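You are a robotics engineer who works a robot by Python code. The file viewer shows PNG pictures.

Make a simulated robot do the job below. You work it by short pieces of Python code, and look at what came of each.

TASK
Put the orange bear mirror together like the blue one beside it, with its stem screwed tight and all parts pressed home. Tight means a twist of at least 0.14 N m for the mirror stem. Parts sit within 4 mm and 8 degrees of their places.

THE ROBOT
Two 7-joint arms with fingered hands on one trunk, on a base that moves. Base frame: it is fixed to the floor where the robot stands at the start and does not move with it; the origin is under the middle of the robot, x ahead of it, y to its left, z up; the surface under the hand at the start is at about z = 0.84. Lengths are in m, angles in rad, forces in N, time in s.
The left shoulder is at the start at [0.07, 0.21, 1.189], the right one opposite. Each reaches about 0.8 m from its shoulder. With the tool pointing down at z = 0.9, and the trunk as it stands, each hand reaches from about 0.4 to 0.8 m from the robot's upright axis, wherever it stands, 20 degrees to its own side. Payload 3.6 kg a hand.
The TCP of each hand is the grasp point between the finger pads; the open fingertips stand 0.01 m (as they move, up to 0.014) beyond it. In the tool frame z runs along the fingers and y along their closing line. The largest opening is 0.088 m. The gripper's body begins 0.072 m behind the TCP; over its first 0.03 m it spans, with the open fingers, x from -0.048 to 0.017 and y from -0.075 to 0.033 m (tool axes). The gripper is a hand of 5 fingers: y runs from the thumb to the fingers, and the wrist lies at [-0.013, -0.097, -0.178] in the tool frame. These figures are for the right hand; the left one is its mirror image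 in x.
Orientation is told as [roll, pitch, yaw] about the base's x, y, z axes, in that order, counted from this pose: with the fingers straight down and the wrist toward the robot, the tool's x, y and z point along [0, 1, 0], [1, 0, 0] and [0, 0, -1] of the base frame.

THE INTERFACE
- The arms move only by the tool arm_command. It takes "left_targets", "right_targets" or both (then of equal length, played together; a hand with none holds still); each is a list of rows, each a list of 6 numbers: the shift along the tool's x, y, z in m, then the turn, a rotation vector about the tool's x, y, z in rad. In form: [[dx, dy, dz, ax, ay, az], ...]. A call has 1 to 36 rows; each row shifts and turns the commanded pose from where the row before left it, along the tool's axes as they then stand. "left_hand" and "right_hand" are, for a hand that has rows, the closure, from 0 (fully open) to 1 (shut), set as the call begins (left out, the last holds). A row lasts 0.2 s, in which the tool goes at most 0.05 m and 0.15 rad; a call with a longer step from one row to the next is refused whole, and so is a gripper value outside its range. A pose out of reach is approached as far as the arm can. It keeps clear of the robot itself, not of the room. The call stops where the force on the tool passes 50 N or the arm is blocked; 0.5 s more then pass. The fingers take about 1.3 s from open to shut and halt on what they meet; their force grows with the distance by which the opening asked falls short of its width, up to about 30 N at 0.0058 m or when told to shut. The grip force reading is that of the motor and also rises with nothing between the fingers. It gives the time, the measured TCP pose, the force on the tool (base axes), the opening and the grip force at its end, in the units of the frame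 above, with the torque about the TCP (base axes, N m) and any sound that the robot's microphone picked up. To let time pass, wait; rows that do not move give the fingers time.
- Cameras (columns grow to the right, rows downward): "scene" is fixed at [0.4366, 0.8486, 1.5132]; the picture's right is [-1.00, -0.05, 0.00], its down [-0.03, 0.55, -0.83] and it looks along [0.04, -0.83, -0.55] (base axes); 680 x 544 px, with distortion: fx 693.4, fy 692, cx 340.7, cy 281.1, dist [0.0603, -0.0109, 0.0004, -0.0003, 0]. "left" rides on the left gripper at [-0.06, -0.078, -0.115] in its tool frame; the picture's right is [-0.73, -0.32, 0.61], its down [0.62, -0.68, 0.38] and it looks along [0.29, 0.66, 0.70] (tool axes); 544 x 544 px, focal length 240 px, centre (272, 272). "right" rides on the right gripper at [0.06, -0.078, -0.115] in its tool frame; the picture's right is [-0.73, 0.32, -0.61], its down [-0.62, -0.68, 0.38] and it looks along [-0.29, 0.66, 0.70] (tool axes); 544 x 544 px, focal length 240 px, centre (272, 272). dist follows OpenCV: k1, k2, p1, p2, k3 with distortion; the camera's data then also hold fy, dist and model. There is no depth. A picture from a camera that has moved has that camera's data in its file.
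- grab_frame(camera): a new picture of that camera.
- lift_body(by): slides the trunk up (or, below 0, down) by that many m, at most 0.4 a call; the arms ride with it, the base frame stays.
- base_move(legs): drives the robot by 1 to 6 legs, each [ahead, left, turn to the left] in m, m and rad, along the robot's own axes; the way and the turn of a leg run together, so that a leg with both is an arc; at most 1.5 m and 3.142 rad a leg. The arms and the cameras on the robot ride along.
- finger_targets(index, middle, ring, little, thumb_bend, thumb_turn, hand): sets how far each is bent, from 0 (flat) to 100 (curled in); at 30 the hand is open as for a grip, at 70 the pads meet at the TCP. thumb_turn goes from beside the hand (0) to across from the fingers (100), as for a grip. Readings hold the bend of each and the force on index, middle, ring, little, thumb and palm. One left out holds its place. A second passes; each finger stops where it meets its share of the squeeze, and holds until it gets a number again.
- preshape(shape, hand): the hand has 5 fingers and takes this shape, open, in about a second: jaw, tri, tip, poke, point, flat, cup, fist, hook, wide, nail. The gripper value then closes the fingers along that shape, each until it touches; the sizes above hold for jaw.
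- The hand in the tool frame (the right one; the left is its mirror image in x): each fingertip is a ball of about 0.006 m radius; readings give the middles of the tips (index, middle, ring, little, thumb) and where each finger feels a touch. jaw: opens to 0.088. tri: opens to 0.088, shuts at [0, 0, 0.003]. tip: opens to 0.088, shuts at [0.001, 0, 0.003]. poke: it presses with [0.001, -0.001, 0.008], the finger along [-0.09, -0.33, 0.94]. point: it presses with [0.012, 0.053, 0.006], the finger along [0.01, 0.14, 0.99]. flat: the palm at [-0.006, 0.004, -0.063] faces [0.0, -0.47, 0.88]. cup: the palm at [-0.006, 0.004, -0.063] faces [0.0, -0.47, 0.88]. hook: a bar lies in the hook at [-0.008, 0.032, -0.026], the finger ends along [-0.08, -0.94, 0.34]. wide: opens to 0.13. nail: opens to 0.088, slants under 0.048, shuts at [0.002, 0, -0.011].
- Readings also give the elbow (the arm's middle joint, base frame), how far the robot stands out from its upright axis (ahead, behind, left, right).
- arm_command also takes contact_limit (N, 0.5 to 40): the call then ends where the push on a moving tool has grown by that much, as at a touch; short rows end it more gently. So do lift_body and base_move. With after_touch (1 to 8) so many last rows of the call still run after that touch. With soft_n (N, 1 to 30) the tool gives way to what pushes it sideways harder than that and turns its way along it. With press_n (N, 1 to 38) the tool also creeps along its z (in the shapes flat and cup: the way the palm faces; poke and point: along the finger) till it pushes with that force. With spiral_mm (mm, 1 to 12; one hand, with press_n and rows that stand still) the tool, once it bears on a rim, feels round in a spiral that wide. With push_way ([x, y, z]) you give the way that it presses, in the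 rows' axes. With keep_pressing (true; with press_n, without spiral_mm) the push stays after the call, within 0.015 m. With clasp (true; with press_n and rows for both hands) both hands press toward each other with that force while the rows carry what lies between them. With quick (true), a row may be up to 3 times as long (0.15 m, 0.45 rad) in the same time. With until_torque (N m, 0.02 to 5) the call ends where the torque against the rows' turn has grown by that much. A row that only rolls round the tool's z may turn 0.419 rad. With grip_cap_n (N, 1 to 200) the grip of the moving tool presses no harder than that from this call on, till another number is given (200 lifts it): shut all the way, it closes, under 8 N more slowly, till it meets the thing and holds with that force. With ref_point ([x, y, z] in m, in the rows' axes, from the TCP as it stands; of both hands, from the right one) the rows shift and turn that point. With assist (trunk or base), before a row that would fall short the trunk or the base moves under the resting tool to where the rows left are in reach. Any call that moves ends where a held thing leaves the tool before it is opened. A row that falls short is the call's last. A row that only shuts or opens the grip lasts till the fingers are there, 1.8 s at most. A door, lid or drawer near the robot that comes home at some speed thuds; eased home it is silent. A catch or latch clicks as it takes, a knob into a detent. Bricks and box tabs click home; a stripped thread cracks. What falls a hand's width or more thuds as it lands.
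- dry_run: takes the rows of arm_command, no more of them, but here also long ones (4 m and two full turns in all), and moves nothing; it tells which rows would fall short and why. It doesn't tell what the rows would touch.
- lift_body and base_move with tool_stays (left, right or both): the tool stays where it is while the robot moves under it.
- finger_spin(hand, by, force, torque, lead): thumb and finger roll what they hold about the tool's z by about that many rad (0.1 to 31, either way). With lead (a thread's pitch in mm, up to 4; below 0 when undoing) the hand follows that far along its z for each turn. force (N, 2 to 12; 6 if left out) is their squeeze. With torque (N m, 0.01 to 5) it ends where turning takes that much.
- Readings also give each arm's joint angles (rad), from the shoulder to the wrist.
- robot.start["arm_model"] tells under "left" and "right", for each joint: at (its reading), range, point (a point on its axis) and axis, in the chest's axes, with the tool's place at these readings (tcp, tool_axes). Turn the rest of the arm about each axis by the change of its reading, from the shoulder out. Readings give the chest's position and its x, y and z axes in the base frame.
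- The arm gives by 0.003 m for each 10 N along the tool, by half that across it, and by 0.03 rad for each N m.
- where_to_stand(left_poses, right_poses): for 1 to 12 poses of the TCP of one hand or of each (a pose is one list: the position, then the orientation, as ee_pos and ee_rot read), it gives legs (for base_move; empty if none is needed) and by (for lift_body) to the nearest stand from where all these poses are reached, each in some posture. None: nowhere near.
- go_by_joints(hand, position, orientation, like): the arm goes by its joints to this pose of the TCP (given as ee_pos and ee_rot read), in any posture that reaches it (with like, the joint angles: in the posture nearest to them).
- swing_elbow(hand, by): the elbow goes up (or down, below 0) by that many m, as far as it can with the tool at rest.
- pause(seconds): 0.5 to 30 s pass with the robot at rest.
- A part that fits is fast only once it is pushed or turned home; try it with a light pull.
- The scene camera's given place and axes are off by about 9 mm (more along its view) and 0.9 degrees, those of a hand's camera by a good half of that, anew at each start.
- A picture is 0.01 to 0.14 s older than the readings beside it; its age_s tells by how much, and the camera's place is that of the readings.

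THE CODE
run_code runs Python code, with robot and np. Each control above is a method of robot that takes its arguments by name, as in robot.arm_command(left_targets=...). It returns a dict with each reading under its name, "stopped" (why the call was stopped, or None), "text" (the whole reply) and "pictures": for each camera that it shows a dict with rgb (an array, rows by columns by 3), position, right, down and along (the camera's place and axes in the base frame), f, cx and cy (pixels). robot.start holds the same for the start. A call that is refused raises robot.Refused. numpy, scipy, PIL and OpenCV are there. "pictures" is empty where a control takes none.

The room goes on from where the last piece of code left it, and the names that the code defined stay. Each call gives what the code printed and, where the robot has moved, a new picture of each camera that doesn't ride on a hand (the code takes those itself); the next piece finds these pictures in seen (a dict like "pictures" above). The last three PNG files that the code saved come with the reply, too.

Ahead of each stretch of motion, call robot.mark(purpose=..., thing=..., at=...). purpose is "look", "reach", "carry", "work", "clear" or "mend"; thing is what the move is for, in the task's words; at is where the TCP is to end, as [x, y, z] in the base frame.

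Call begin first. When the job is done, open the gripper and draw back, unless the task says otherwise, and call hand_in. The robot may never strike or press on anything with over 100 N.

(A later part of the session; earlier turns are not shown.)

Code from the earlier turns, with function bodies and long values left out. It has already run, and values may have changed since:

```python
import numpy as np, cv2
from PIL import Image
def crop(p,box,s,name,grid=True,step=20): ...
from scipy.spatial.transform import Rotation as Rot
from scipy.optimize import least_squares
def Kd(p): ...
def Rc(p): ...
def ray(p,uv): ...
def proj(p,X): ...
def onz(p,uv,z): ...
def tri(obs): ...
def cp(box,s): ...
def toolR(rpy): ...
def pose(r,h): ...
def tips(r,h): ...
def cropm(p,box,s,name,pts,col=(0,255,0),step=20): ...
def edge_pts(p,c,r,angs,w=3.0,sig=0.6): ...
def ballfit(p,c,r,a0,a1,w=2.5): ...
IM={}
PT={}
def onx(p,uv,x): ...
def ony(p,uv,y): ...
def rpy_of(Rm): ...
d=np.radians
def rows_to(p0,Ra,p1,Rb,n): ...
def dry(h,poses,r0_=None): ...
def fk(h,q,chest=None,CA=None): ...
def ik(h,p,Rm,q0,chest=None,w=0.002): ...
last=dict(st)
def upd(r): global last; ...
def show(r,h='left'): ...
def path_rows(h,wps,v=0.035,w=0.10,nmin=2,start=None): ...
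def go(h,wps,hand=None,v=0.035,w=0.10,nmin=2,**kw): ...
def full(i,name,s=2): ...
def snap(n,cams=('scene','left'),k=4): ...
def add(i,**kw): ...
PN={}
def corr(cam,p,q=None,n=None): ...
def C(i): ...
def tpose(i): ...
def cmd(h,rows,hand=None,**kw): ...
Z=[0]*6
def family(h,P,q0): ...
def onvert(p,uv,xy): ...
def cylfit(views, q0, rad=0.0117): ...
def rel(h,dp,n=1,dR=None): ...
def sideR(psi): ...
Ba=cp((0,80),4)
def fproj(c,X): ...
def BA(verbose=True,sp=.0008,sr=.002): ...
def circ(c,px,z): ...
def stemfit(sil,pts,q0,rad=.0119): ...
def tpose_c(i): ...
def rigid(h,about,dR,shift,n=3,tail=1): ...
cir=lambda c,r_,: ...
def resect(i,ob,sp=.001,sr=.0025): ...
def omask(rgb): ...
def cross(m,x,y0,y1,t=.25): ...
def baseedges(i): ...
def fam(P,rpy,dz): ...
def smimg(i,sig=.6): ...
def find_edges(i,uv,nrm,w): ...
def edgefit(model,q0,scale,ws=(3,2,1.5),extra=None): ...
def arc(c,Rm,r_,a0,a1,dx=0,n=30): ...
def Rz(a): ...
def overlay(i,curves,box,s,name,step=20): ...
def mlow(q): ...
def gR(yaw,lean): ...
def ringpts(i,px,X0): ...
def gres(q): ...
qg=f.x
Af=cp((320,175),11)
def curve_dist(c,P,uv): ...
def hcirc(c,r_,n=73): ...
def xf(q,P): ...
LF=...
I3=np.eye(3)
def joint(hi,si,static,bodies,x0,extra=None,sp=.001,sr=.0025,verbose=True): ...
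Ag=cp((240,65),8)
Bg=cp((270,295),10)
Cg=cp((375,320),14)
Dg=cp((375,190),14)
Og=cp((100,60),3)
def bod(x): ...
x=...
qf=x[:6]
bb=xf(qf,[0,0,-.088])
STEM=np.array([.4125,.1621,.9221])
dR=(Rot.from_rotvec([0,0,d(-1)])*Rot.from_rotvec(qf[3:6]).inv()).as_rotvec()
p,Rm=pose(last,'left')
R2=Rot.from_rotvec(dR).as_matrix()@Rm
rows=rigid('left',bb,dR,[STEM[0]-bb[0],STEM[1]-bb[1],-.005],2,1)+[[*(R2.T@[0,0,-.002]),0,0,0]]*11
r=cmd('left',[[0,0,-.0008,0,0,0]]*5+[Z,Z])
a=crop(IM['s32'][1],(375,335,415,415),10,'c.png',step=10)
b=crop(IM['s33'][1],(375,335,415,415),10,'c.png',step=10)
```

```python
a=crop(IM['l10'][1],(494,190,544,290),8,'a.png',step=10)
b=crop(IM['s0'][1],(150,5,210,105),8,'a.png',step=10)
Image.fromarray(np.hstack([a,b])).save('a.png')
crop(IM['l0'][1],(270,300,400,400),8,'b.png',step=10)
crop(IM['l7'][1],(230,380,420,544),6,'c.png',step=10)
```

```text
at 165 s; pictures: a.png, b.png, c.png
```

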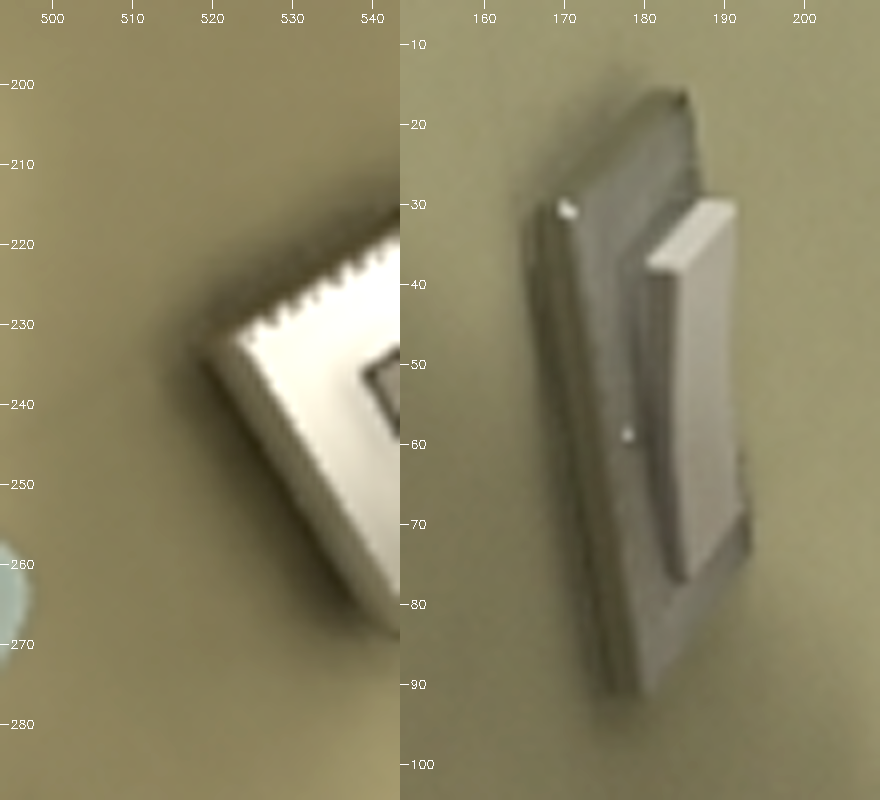

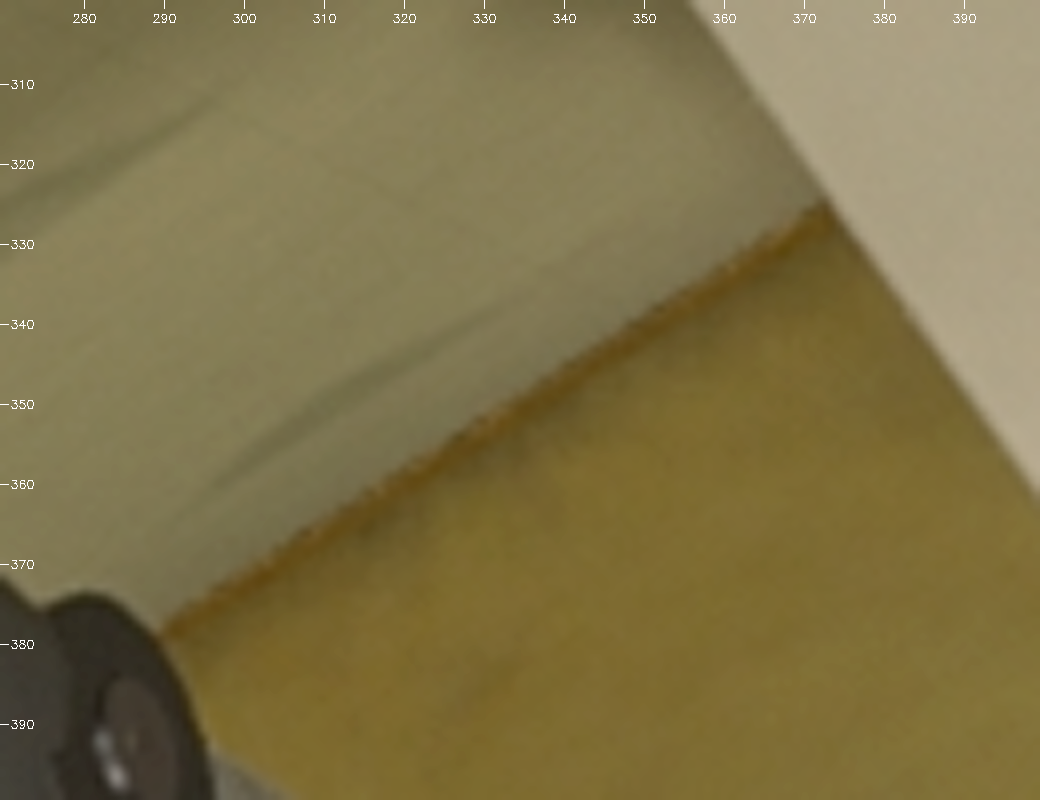

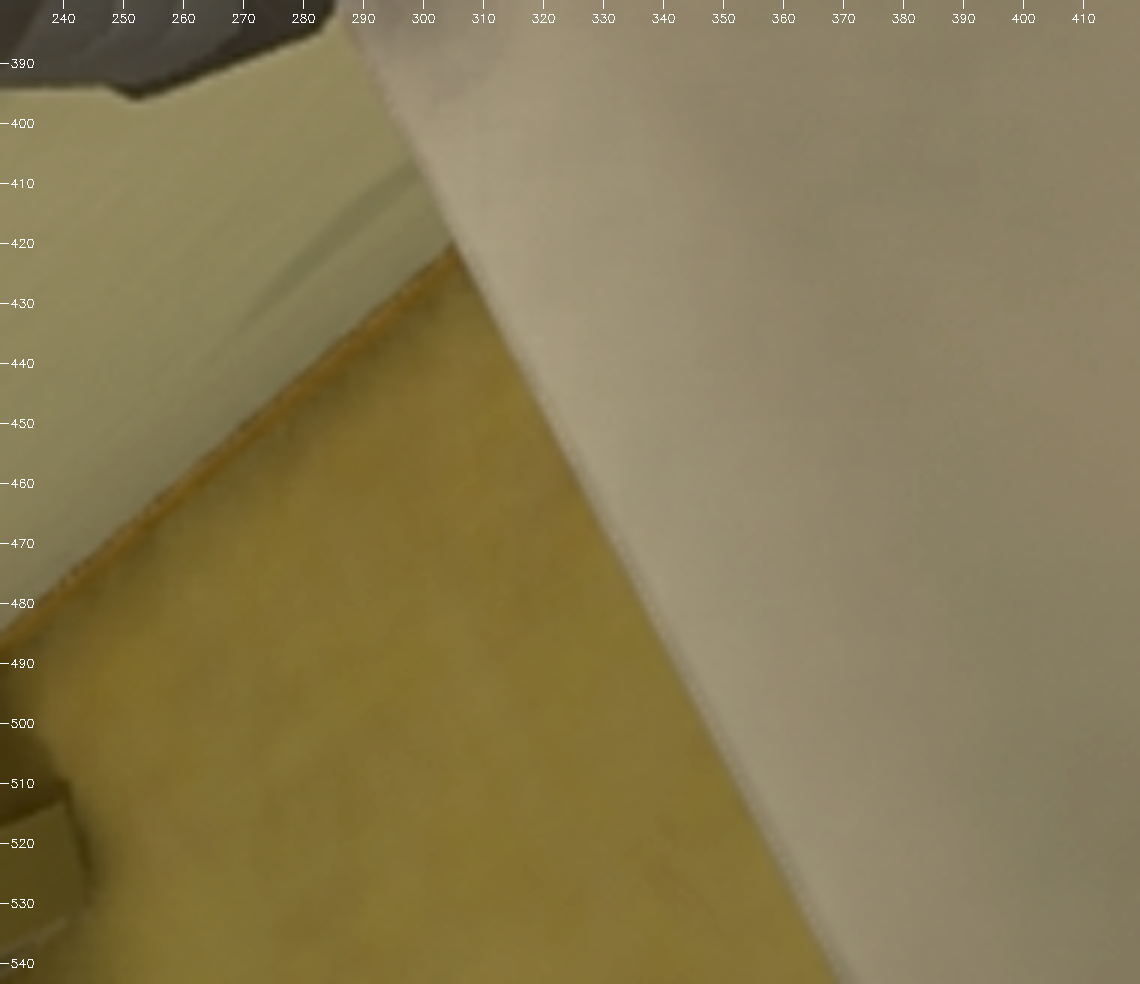

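```python
X,e=tri([(C('l10'),(523.0,231.8)),(C('s0'),(180.3,90.8))]); print('plate front',X,e,'plate back',ony(C('s0'),(175.3,91),X[1]))
print('skirt top/foot',[onz(C('l0'),cp((270,300),8)(*u_),z) for u_,z in[((825,200),.07),((500,405),.07),((170,622),.07),((835,225),0),((510,425),0)]])
print([onz(C('l7'),cp((230,380),6)(*u_),z) for u_,z in[((455,240),.07),((20,612),.07),((465,258),0),((30,632),0)]])
print('table back edge',[onz(C('l28'),Af(*u_),.842) for u_ in[(60,390),(520,0)]],[onz(C('l11'),Ba(*u_),.842) for u_ in[(530,157),(590,218)]], onz(C('l28'),Af(380,235),.85))
```

```text
plate front [ 0.723  -0.1106  1.2022] [array([-0.5, -0. ]), array([ 0.2, -0.3])] plate back [ 0.7307 -0.1106  1.2015]
skirt top/foot [array([0.7246, 0.5303, 0.07  ]), array([0.726 , 0.7638, 0.07  ]), array([0.7228, 1.0353, 0.07  ]), array([0.7341, 0.5425, 0.    ]), array([0.7373, 0.7867, 0.    ])]
[array([0.7264, 0.8322, 0.07  ]), array([0.7276, 1.2364, 0.07  ]), array([0.7341, 0.868 , 0.    ]), array([ 0.7334,  1.3004, -0.    ])]
table back edge [array([0.7269, 0.0792, 0.842 ]), array([0.7253, 0.0292, 0.842 ])] [array([0.7261, 0.434 , 0.842 ]), array([0.7252, 0.4048, 0.842 ])] [0.7069 0.0526 0.85  ]
at 165 s; pictures: none, as the robot has not moved
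```

```python
robot.mark(purpose='clear',thing='lower frame half of the mirror',at=[0.416,0.16,1.04])
p,Rm=pose(last,'left')
rows=[Z,Z,Z]+path_rows('left',[(p+[-.001,0,.04],Rm),(p+[.004,.002,.09],toolR([0,0,d(-2)]))],v=.025)
r=cmd('left',rows,hand=0.55)
snap(34)
robot.mark(purpose='reach',thing='mirror glass',at=[0.675,0.316,0.96])
Rf=toolR([0,0,d(-1)])
r=go('left',[([.53,.225,1.055],Rf),([.645,.305,1.03],Rf),([.669,.316,.998],Rf)],hand=0.76,v=.03); print(r['left_fingertips'],r['left_joint angles'],r['left_elbow'])
snap(35); pp=proj(C('l35'),np.array(list(PT.values())))
curG=[arc(qg[:3],gR(qg[4],qg[5]),qg[3],0,360,dx,90) for dx in(-.0017,.0017)]
overlay('l35',curG+[np.array(list(PT.values()))],(180,130,544,470),3,'a.png')
overlay('s35',curG+[tips(last,'left')],(90,360,230,540),7,'b.png')
crop(IM['s35'][1],(350,260,440,420),7,'c.png',step=10)
```

```text
t 168.7 stop None | left [0.4201, 0.1609, 1.0414] [0.004, -0.001, -0.037] F [0.6, -0.4, -0.3] M [0.01, 0.02, -0.02] gap 0.0399 grip 0.1 ff [0.0, 0.1, 0.0, 0.0, 0.0, 0.0]
    ["left joints allow a turn about the tool's z of: [2.443, -1.745]"]
t 171.9 stop None | left [0.669, 0.3149, 0.9966] [-0.002, 0.001, -0.019] F [1.5, -0.4, -0.2] M [0.0, 0.0, 0.02] gap 0.0196 grip 0.1 ff [0.0, 0.1, 0.0, 0.1, 0.0, 0.0]
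    ["left joints allow a turn about the tool's z of: [0.698, -1.222]"]
[[-0.0076, 0.0157, 0.004], [0.0076, 0.0154, 0.0026], [0.0209, -0.0057, -0.0453], [0.0299, -0.0067, -0.0517], [0.0005, -0.0167, 0.0025]] [1.672, 0.709, -1.838, 1.035, 1.51, -0.824, 0.389] [0.2853, 0.392, 1.2108]
at 172 s; pictures: scene, a.png, b.png, c.png
```

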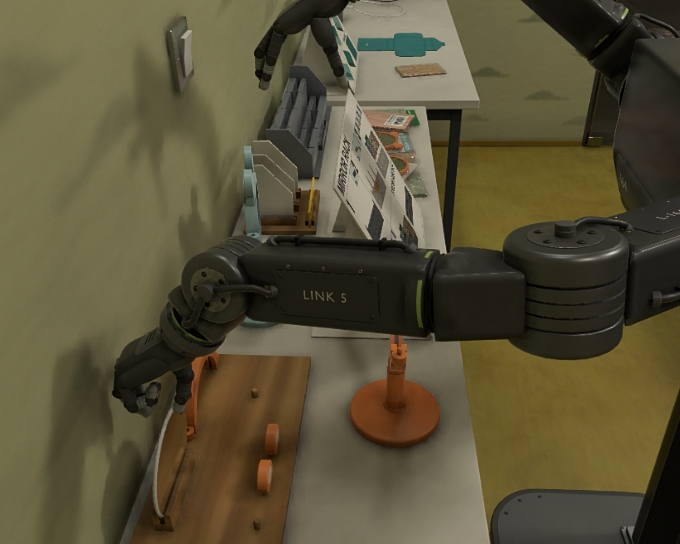

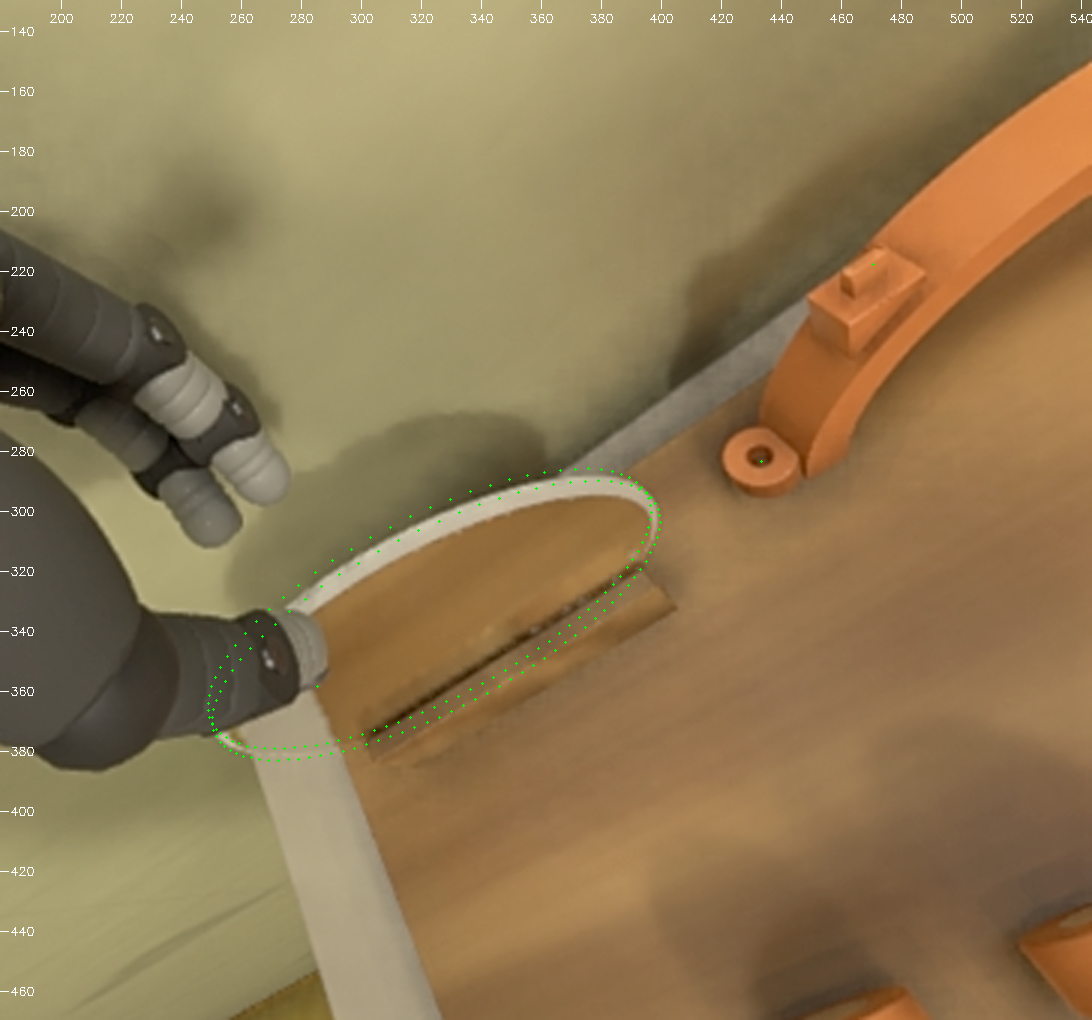

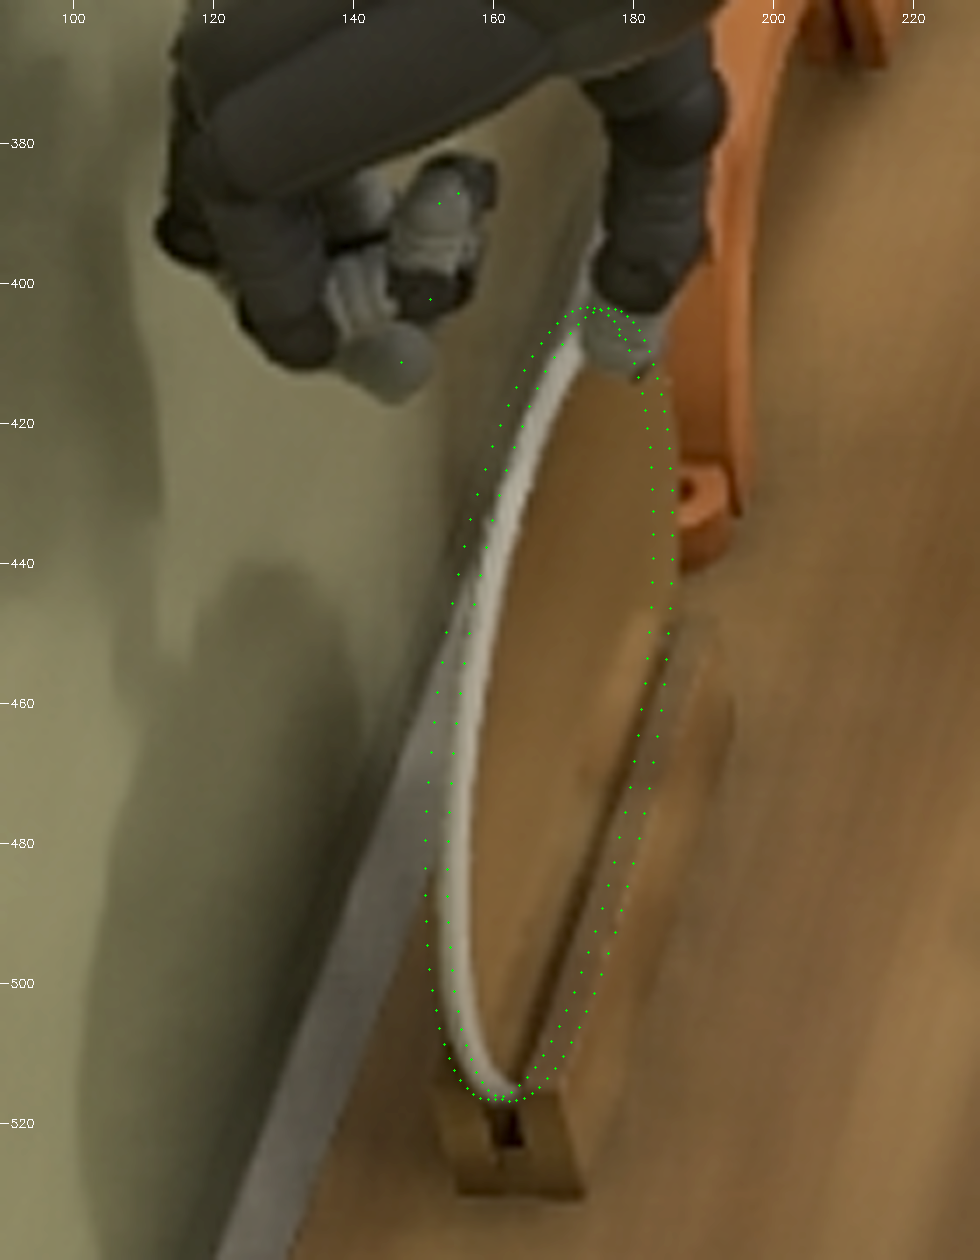

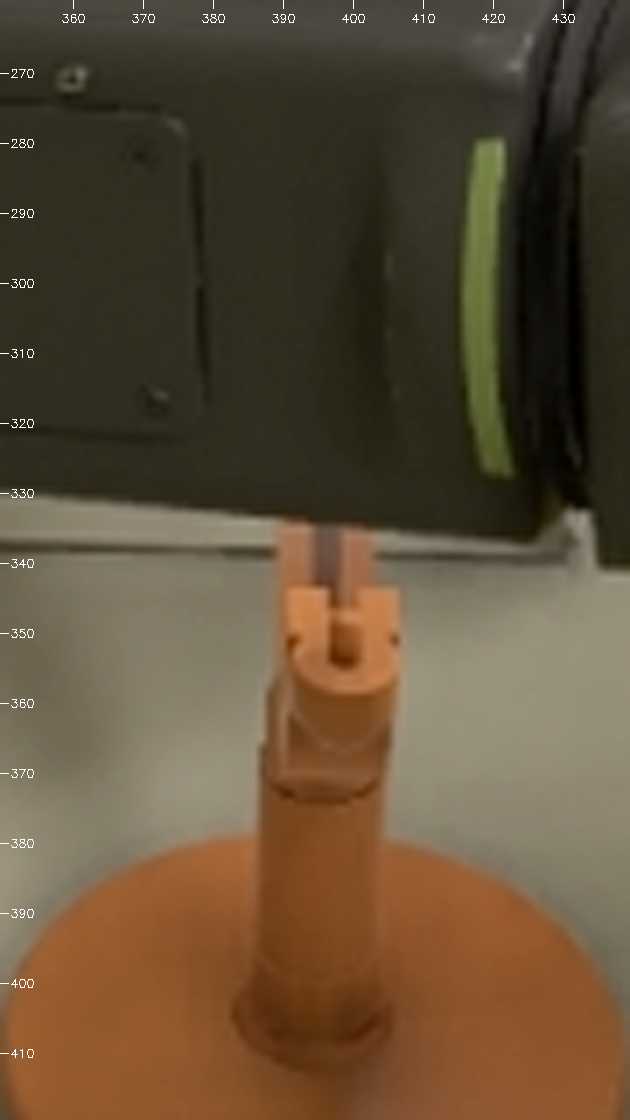

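```python
Oh=cp((180,130),3)
resect('l35',dict(upholeL=Oh(760,456),earpegL=Oh(864,262)))
def mg(q):
    c=q[:3];Rm=gR(q[4],q[5]); R_=q[3]; t=.002
    return [('l35',arc(c,Rm,R_,95,175,t)),('l35',arc(c,Rm,R_,185,215,-t,12)),('l35',arc(c,Rm,R_,-30,-5,-t,12)),('s35',arc(c,Rm,R_,-5,135,t,50))]
q0=np.array([.672,.316,.913,.062,-.01,-.06])
qg2=edgefit(mg,q0,[.001]*4+[.01]*2,ws=(2,1.5,1),extra=lambda q:[(q[3]-.0621)/.001,(q[2]-q[3]-.851)/.002,(q[1]-.316)/.002])
curG=[arc(qg2[:3],gR(qg2[4],qg2[5]),qg2[3],0,360,dx,120) for dx in(-.002,.002)]
overlay('l35',curG,(240,270,420,400),7,'a.png'); overlay('s35',curG,(140,395,200,530),9,'b.png')
top=qg2[:3]+gR(qg2[4],qg2[5])@[0,0,qg2[3]]; print('top',top,'tool',tpose_c('l35')[0],last['left_ee_pos'])
print('knuckle',ony(C('s35'),cp((90,360),7)(155,235),.323))
```

```text
resect l35 [ 0.0001  0.0008 -0.0019 -0.0006 -0.0003  0.002 ] [-0.9  0.4  0.5 -0.2]
fit [ 0.6715  0.3152  0.9162  0.0606 -0.0221 -0.0709] median err 0.18 107
top [0.6673 0.3153 0.9766] tool [0.669  0.3149 0.996 ] [0.669, 0.3149, 0.9966]
knuckle [0.7173 0.323  1.0205]
at 172 s; pictures: a.png, b.png
```

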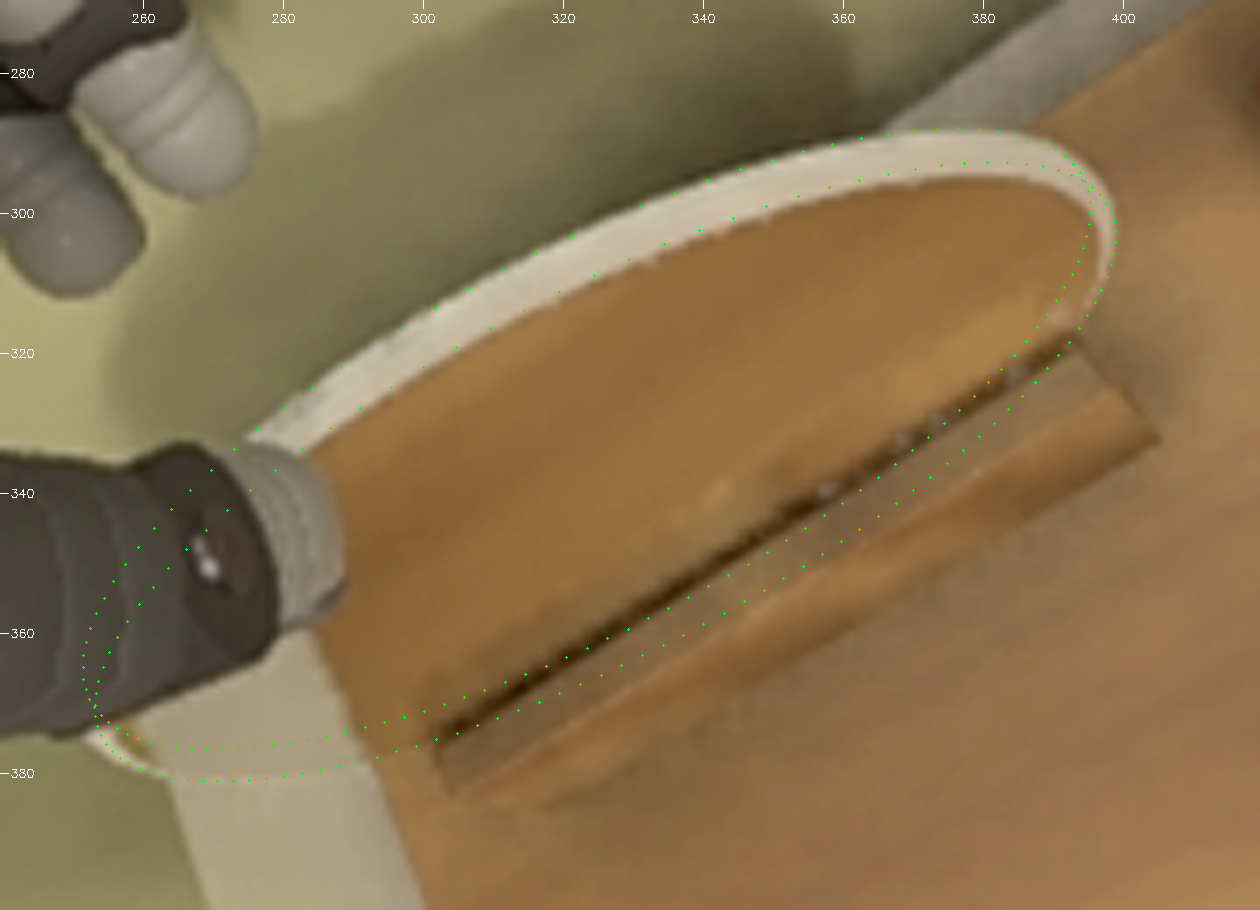

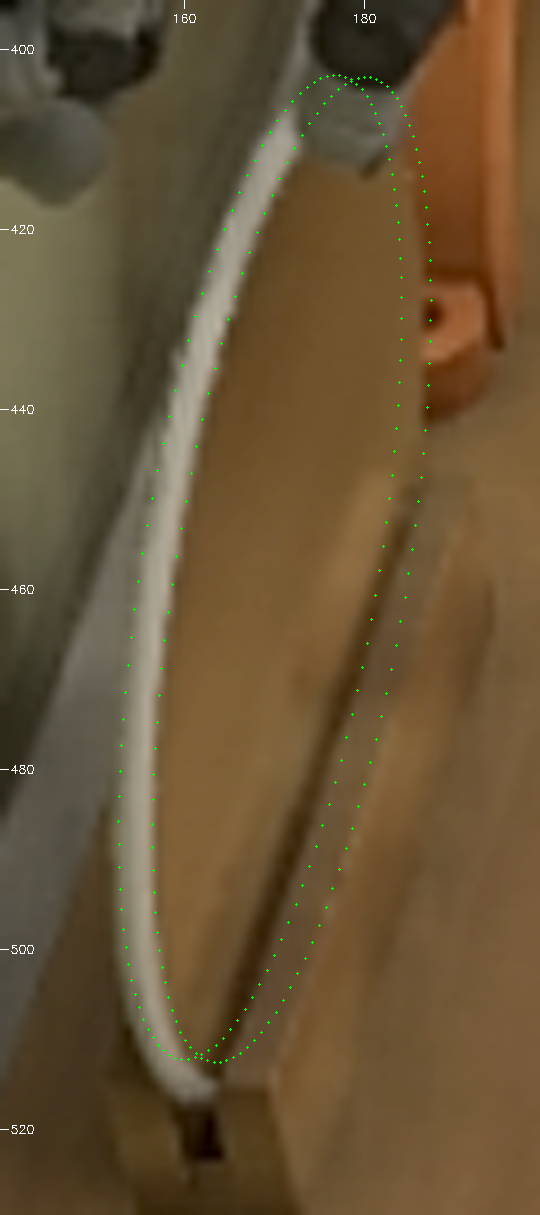

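```python
r=cmd('left',rel('left',[.002,.0008,-.028],2)+rel('left',[0,0,-.009],2),contact_limit=3)
if r['stopped'] is None:
    r=cmd('left',[Z]*7,hand=1.0,grip_cap_n=9); print(r['left_fingertips'])
snap(36)
overlay('l36',curG,(150,200,420,440),4,'a.png'); overlay('s36',curG+[tips(last,'left')],(100,390,220,540),7,'b.png')
```

```text
t 173.9 stop None | left [0.6716, 0.3183, 0.9585] [-0.002, 0.001, -0.017] F [-0.7, -0.4, -0.2] M [0.0, -0.01, 0.01] gap 0.0196 grip 0.0 ff [0.0, 0.0, 0.0, 0.0, 0.0, 0.0]
    ["left joints allow a turn about the tool's z of: [0.698, -1.222]"]
t 176.1 stop None | left [0.6718, 0.3181, 0.9585] [-0.002, 0.001, -0.017] F [-0.4, 0.1, -0.6] M [0.01, -0.02, 0.05] gap 0.0 grip 9.5 ff [6.3, 2.5, 0.0, 0.0, 8.4, 0.0]
    ['left_mean force: [0.15, -0.04, -0.01]', 'left_touch: [[-0.0075, 0.0005, 0.0037], [0.0078, 0.0018, 0.0032], -, -, [0.0003, -0.0022, 0.0019]]', 'right_mean force: [-0.12, 0.12, 0.04]', "left joints allow a turn about the tool's z of: [0.698, -1.222]"]
[[-0.0085, 0.0038, 0.0037], [0.0083, 0.0054, 0.0035], [0.0212, -0.0055, -0.0528], [0.0304, -0.0062, -0.0579], [-0.0002, -0.007, 0.0026]]
at 176 s; pictures: scene, a.png, b.png
```

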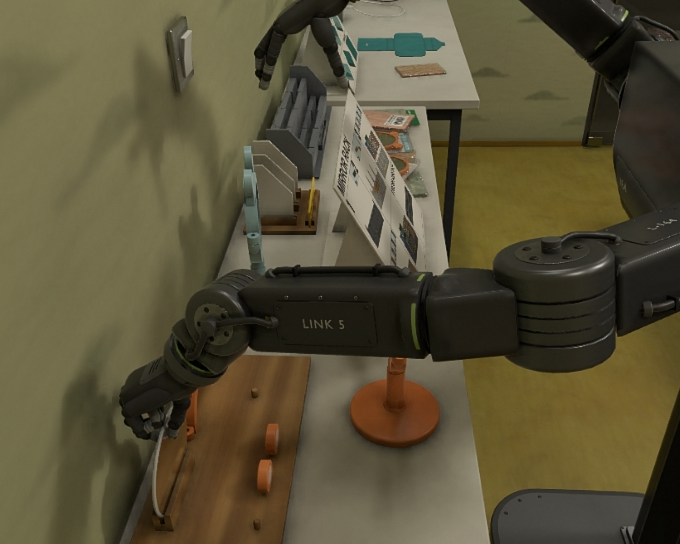

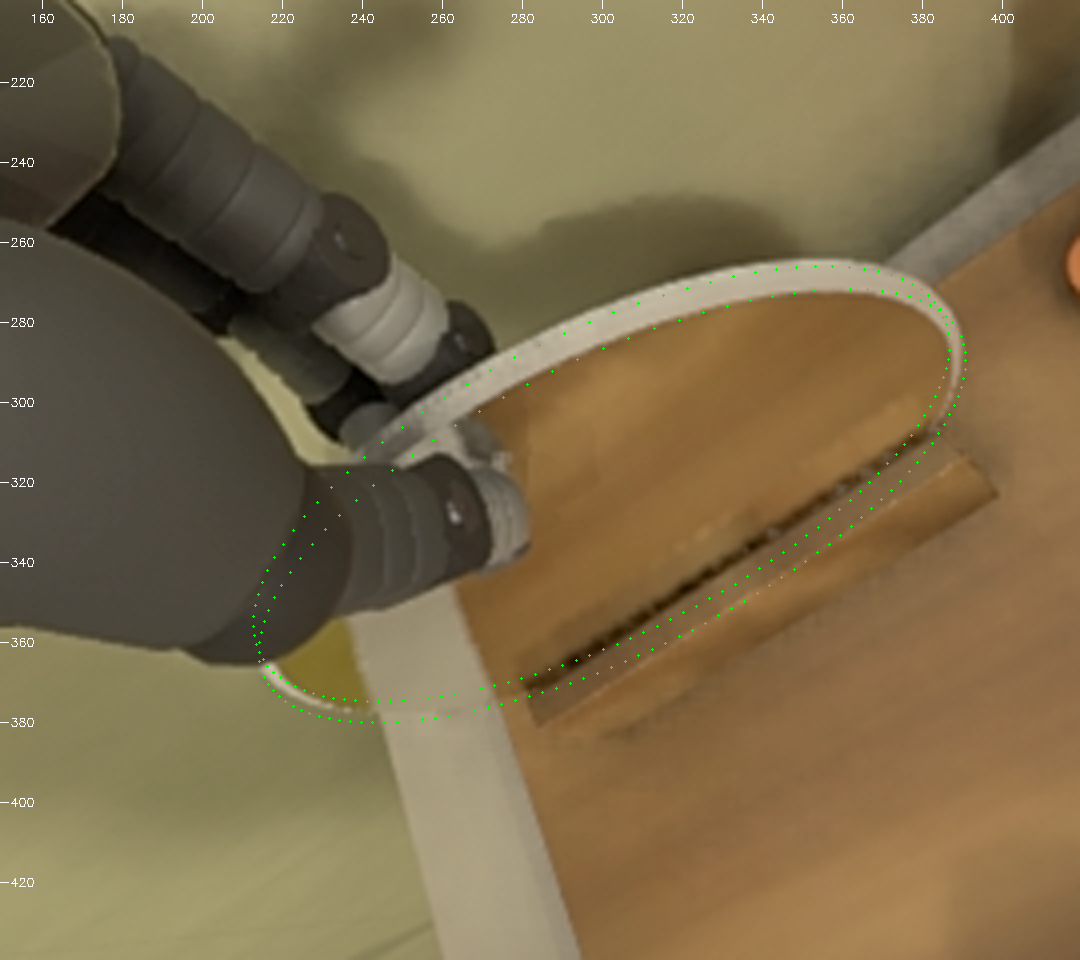

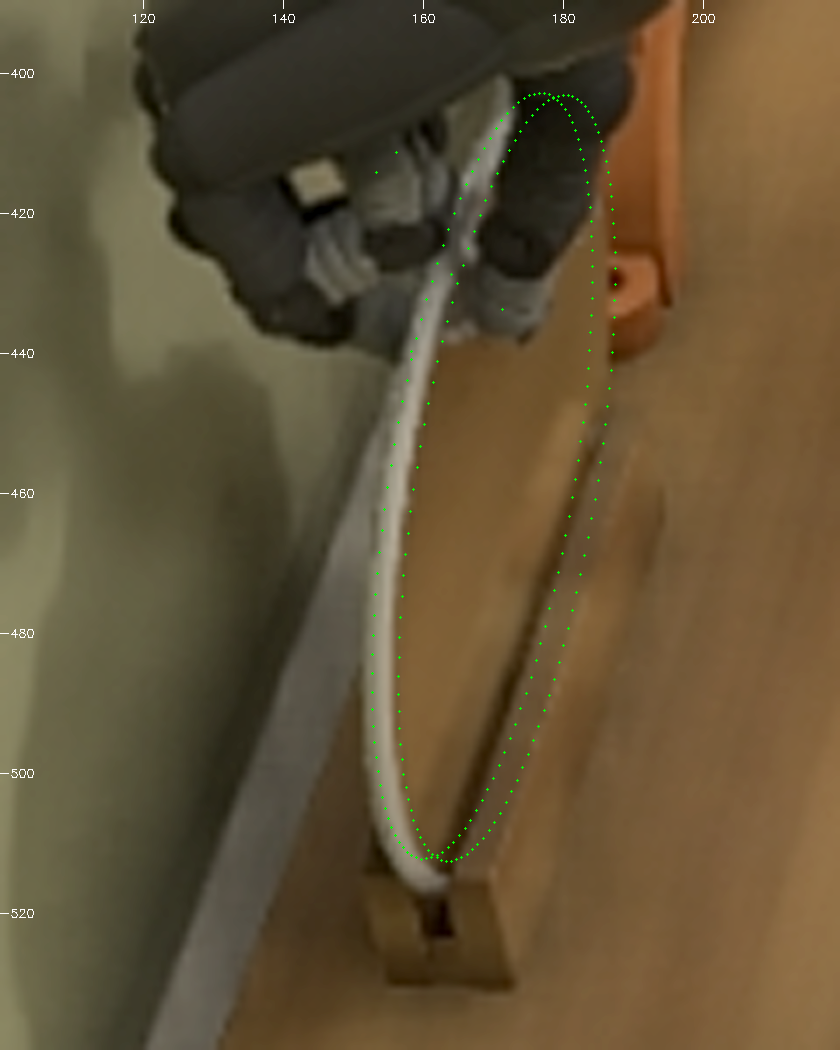

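```python
robot.mark(purpose='carry',thing='mirror glass',at=[0.414,0.162,1.055])
r=cmd('left',rel('left',[.003,0,.003],1)+rel('left',[0,0,.03],6)+[Z,Z],contact_limit=6,grip_cap_n=11); print(r['left_fingertips'])
snap(37)
a=crop(IM['l36'][1],(180,220,420,420),3,'a.png');b=crop(IM['l37'][1],(180,220,420,420),3,'a.png');Image.fromarray(np.hstack([a,b])).save('a.png')
crop(IM['s37'][1],(100,360,220,540),6,'b.png')
```

```text
t 178.2 stop None | left [0.6725, 0.3184, 0.9927] [-0.002, 0.001, -0.019] F [-0.4, -0.2, -0.6] M [0.0, -0.01, -0.05] gap 0.0 grip 10.4 ff [5.9, 4.9, 0.0, 0.0, 10.8, 0.0]
    ['left_mean force: [-0.34, 0.23, -1.26]', 'left_touch: [[-0.0081, -0.0007, 0.0031], [0.0077, 0.0008, 0.0019], -, -, [0.0007, -0.0033, 0.0025]]', 'right_mean force: [0.18, -0.06, -0.34]', "left joints allow a turn about the tool's z of: [0.698, -1.222]"]
[[-0.0079, 0.0047, 0.0023], [0.0069, 0.0061, 0.0033], [0.02, -0.0046, -0.0552], [0.0309, -0.0057, -0.0592], [-0.0001, -0.0067, 0.002]]
at 178 s; pictures: scene, a.png, b.png
```

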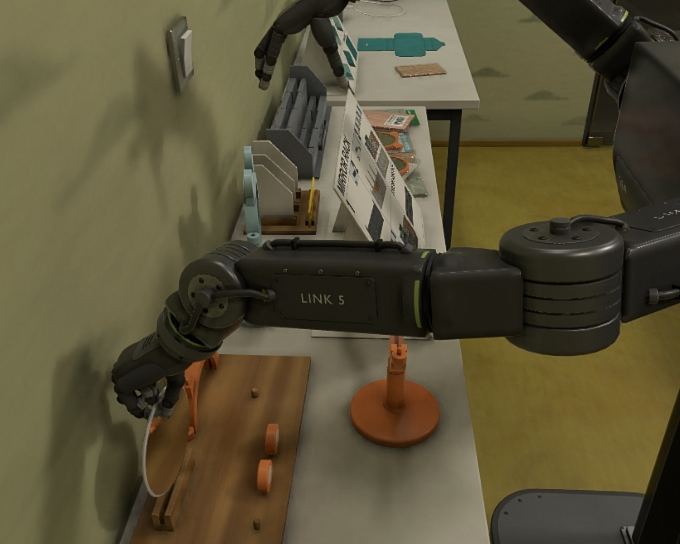

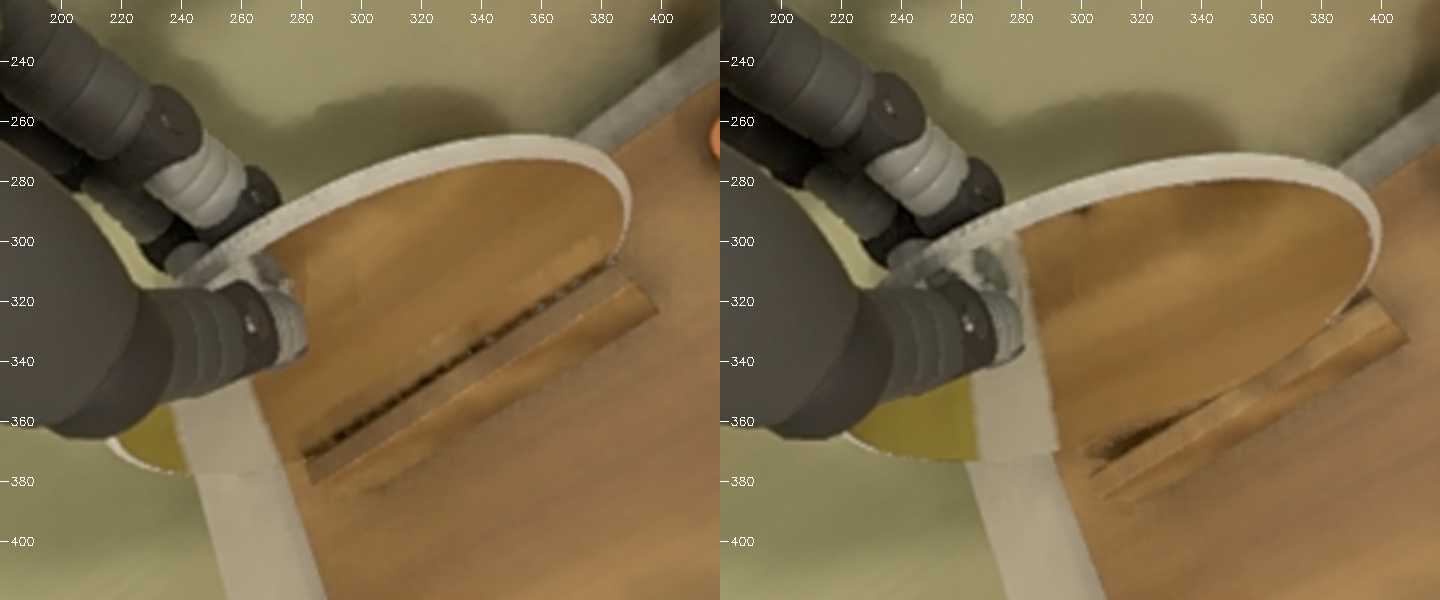

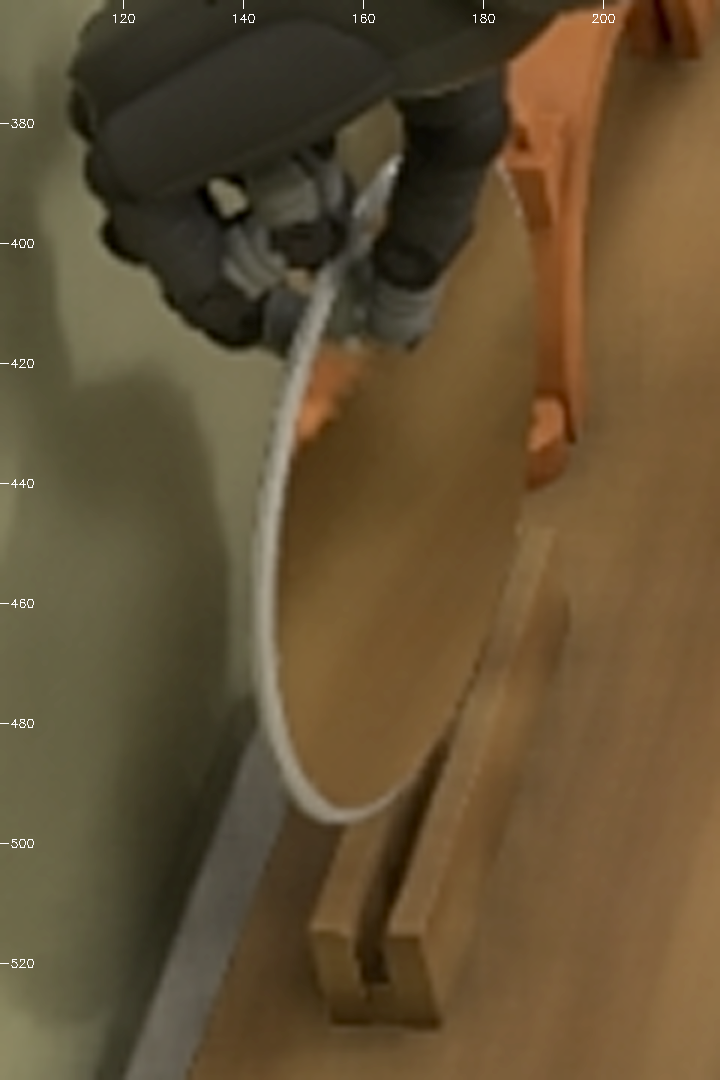

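```python
Rf=toolR([0,0,d(5)])
r=go('left',[([.64,.305,1.045],toolR([0,0,d(0)])),([.53,.215,1.115],toolR([0,0,d(3)])),([.45,.168,1.12],Rf),([.4135,.1635,1.103],Rf)],v=.022)
print(r['left_fingertips'],r['left_joint angles'],r['left_elbow'])
snap(38); pp=proj(C('l38'),np.array(list(PT.values())))
cropm(IM['l38'][1],(170,130,500,480),3,'a.png',pp)
crop(IM['s38'][1],(355,210,445,420),6,'b.png',step=10)
```

```text
t 182.6 stop None | left [0.4135, 0.1617, 1.1045] [-0.004, -0.003, 0.087] F [0.0, 0.3, -1.8] M [0.01, -0.02, 0.04] gap 0.0 grip 10.9 ff [5.8, 4.9, 0.0, 0.0, 10.6, 0.0]
    ['left_touch: [[-0.0071, 0.0014, 0.0019], [0.0074, 0.0021, 0.0033], -, -, [0.0007, -0.0028, 0.0016]]', "left joints allow a turn about the tool's z of: [2.443, -1.396]"]
[[-0.0066, 0.0039, 0.0027], [0.0069, 0.0061, 0.0033], [0.02, -0.0046, -0.0552], [0.0309, -0.0057, -0.0592], [-0.0001, -0.0067, 0.002]] [2.353, 0.88, -2.084, 2.309, 1.34, -1.262, 1.52] [0.1997, 0.4321, 1.3312]
at 183 s; pictures: scene, a.png, b.png
```

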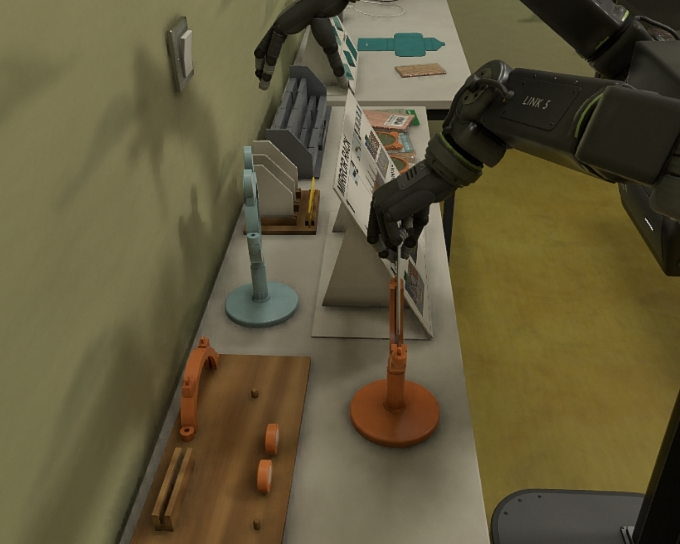

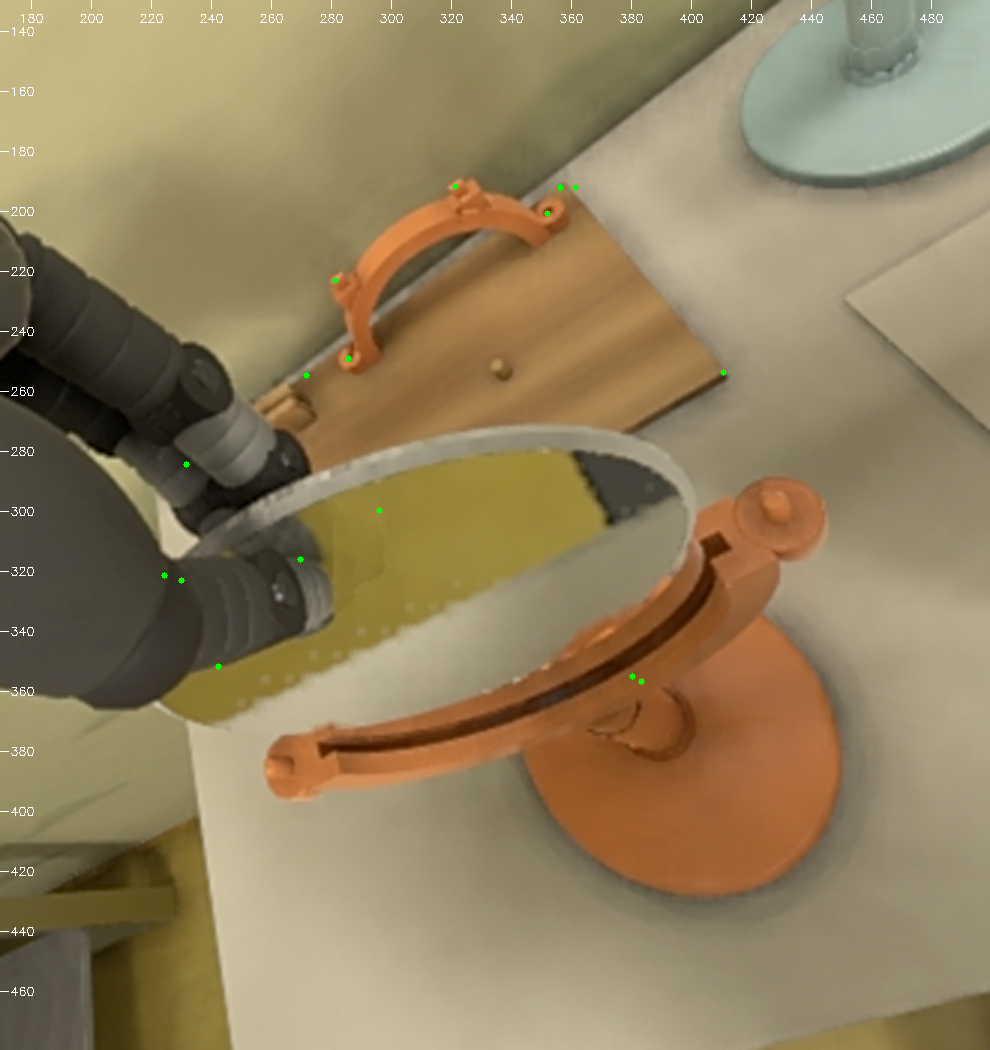

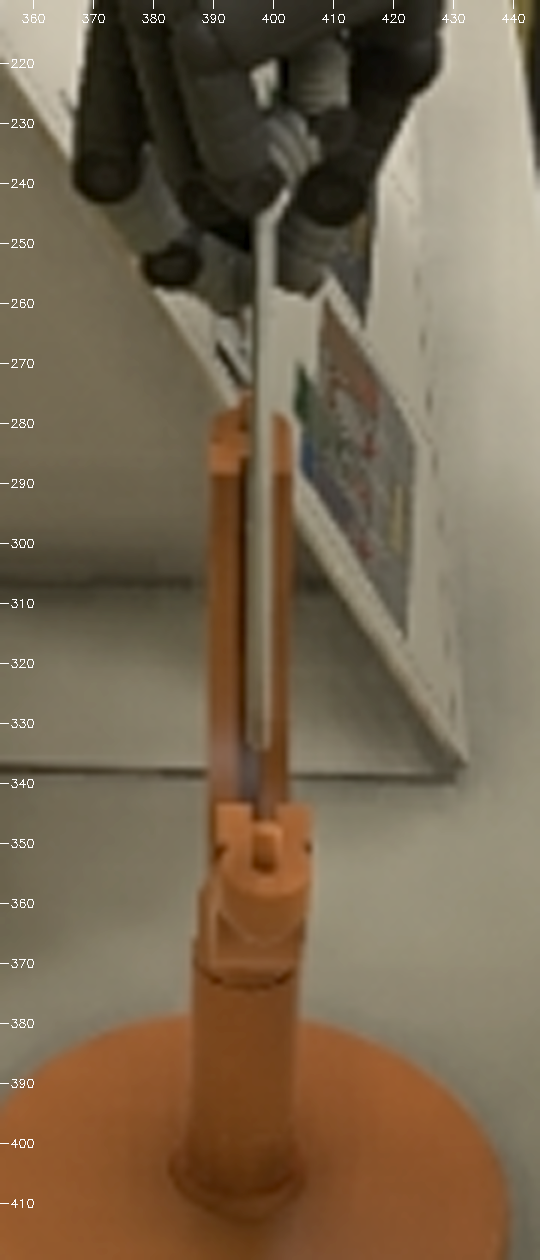

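```python
crop(IM['l38'][1],(340,260,455,350),10,'a.png',step=10)
crop(IM['l38'][1],(210,280,350,405),9,'b.png',step=10)
a=crop(IM['s38'][1],(380,235,415,300),16,'c.png',step=5);b=crop(IM['s38'][1],(380,300,415,365),16,'c.png',step=5);Image.fromarray(np.hstack([a,b])).save('c.png')
```

```text
at 183 s; pictures: a.png, b.png, c.png
```

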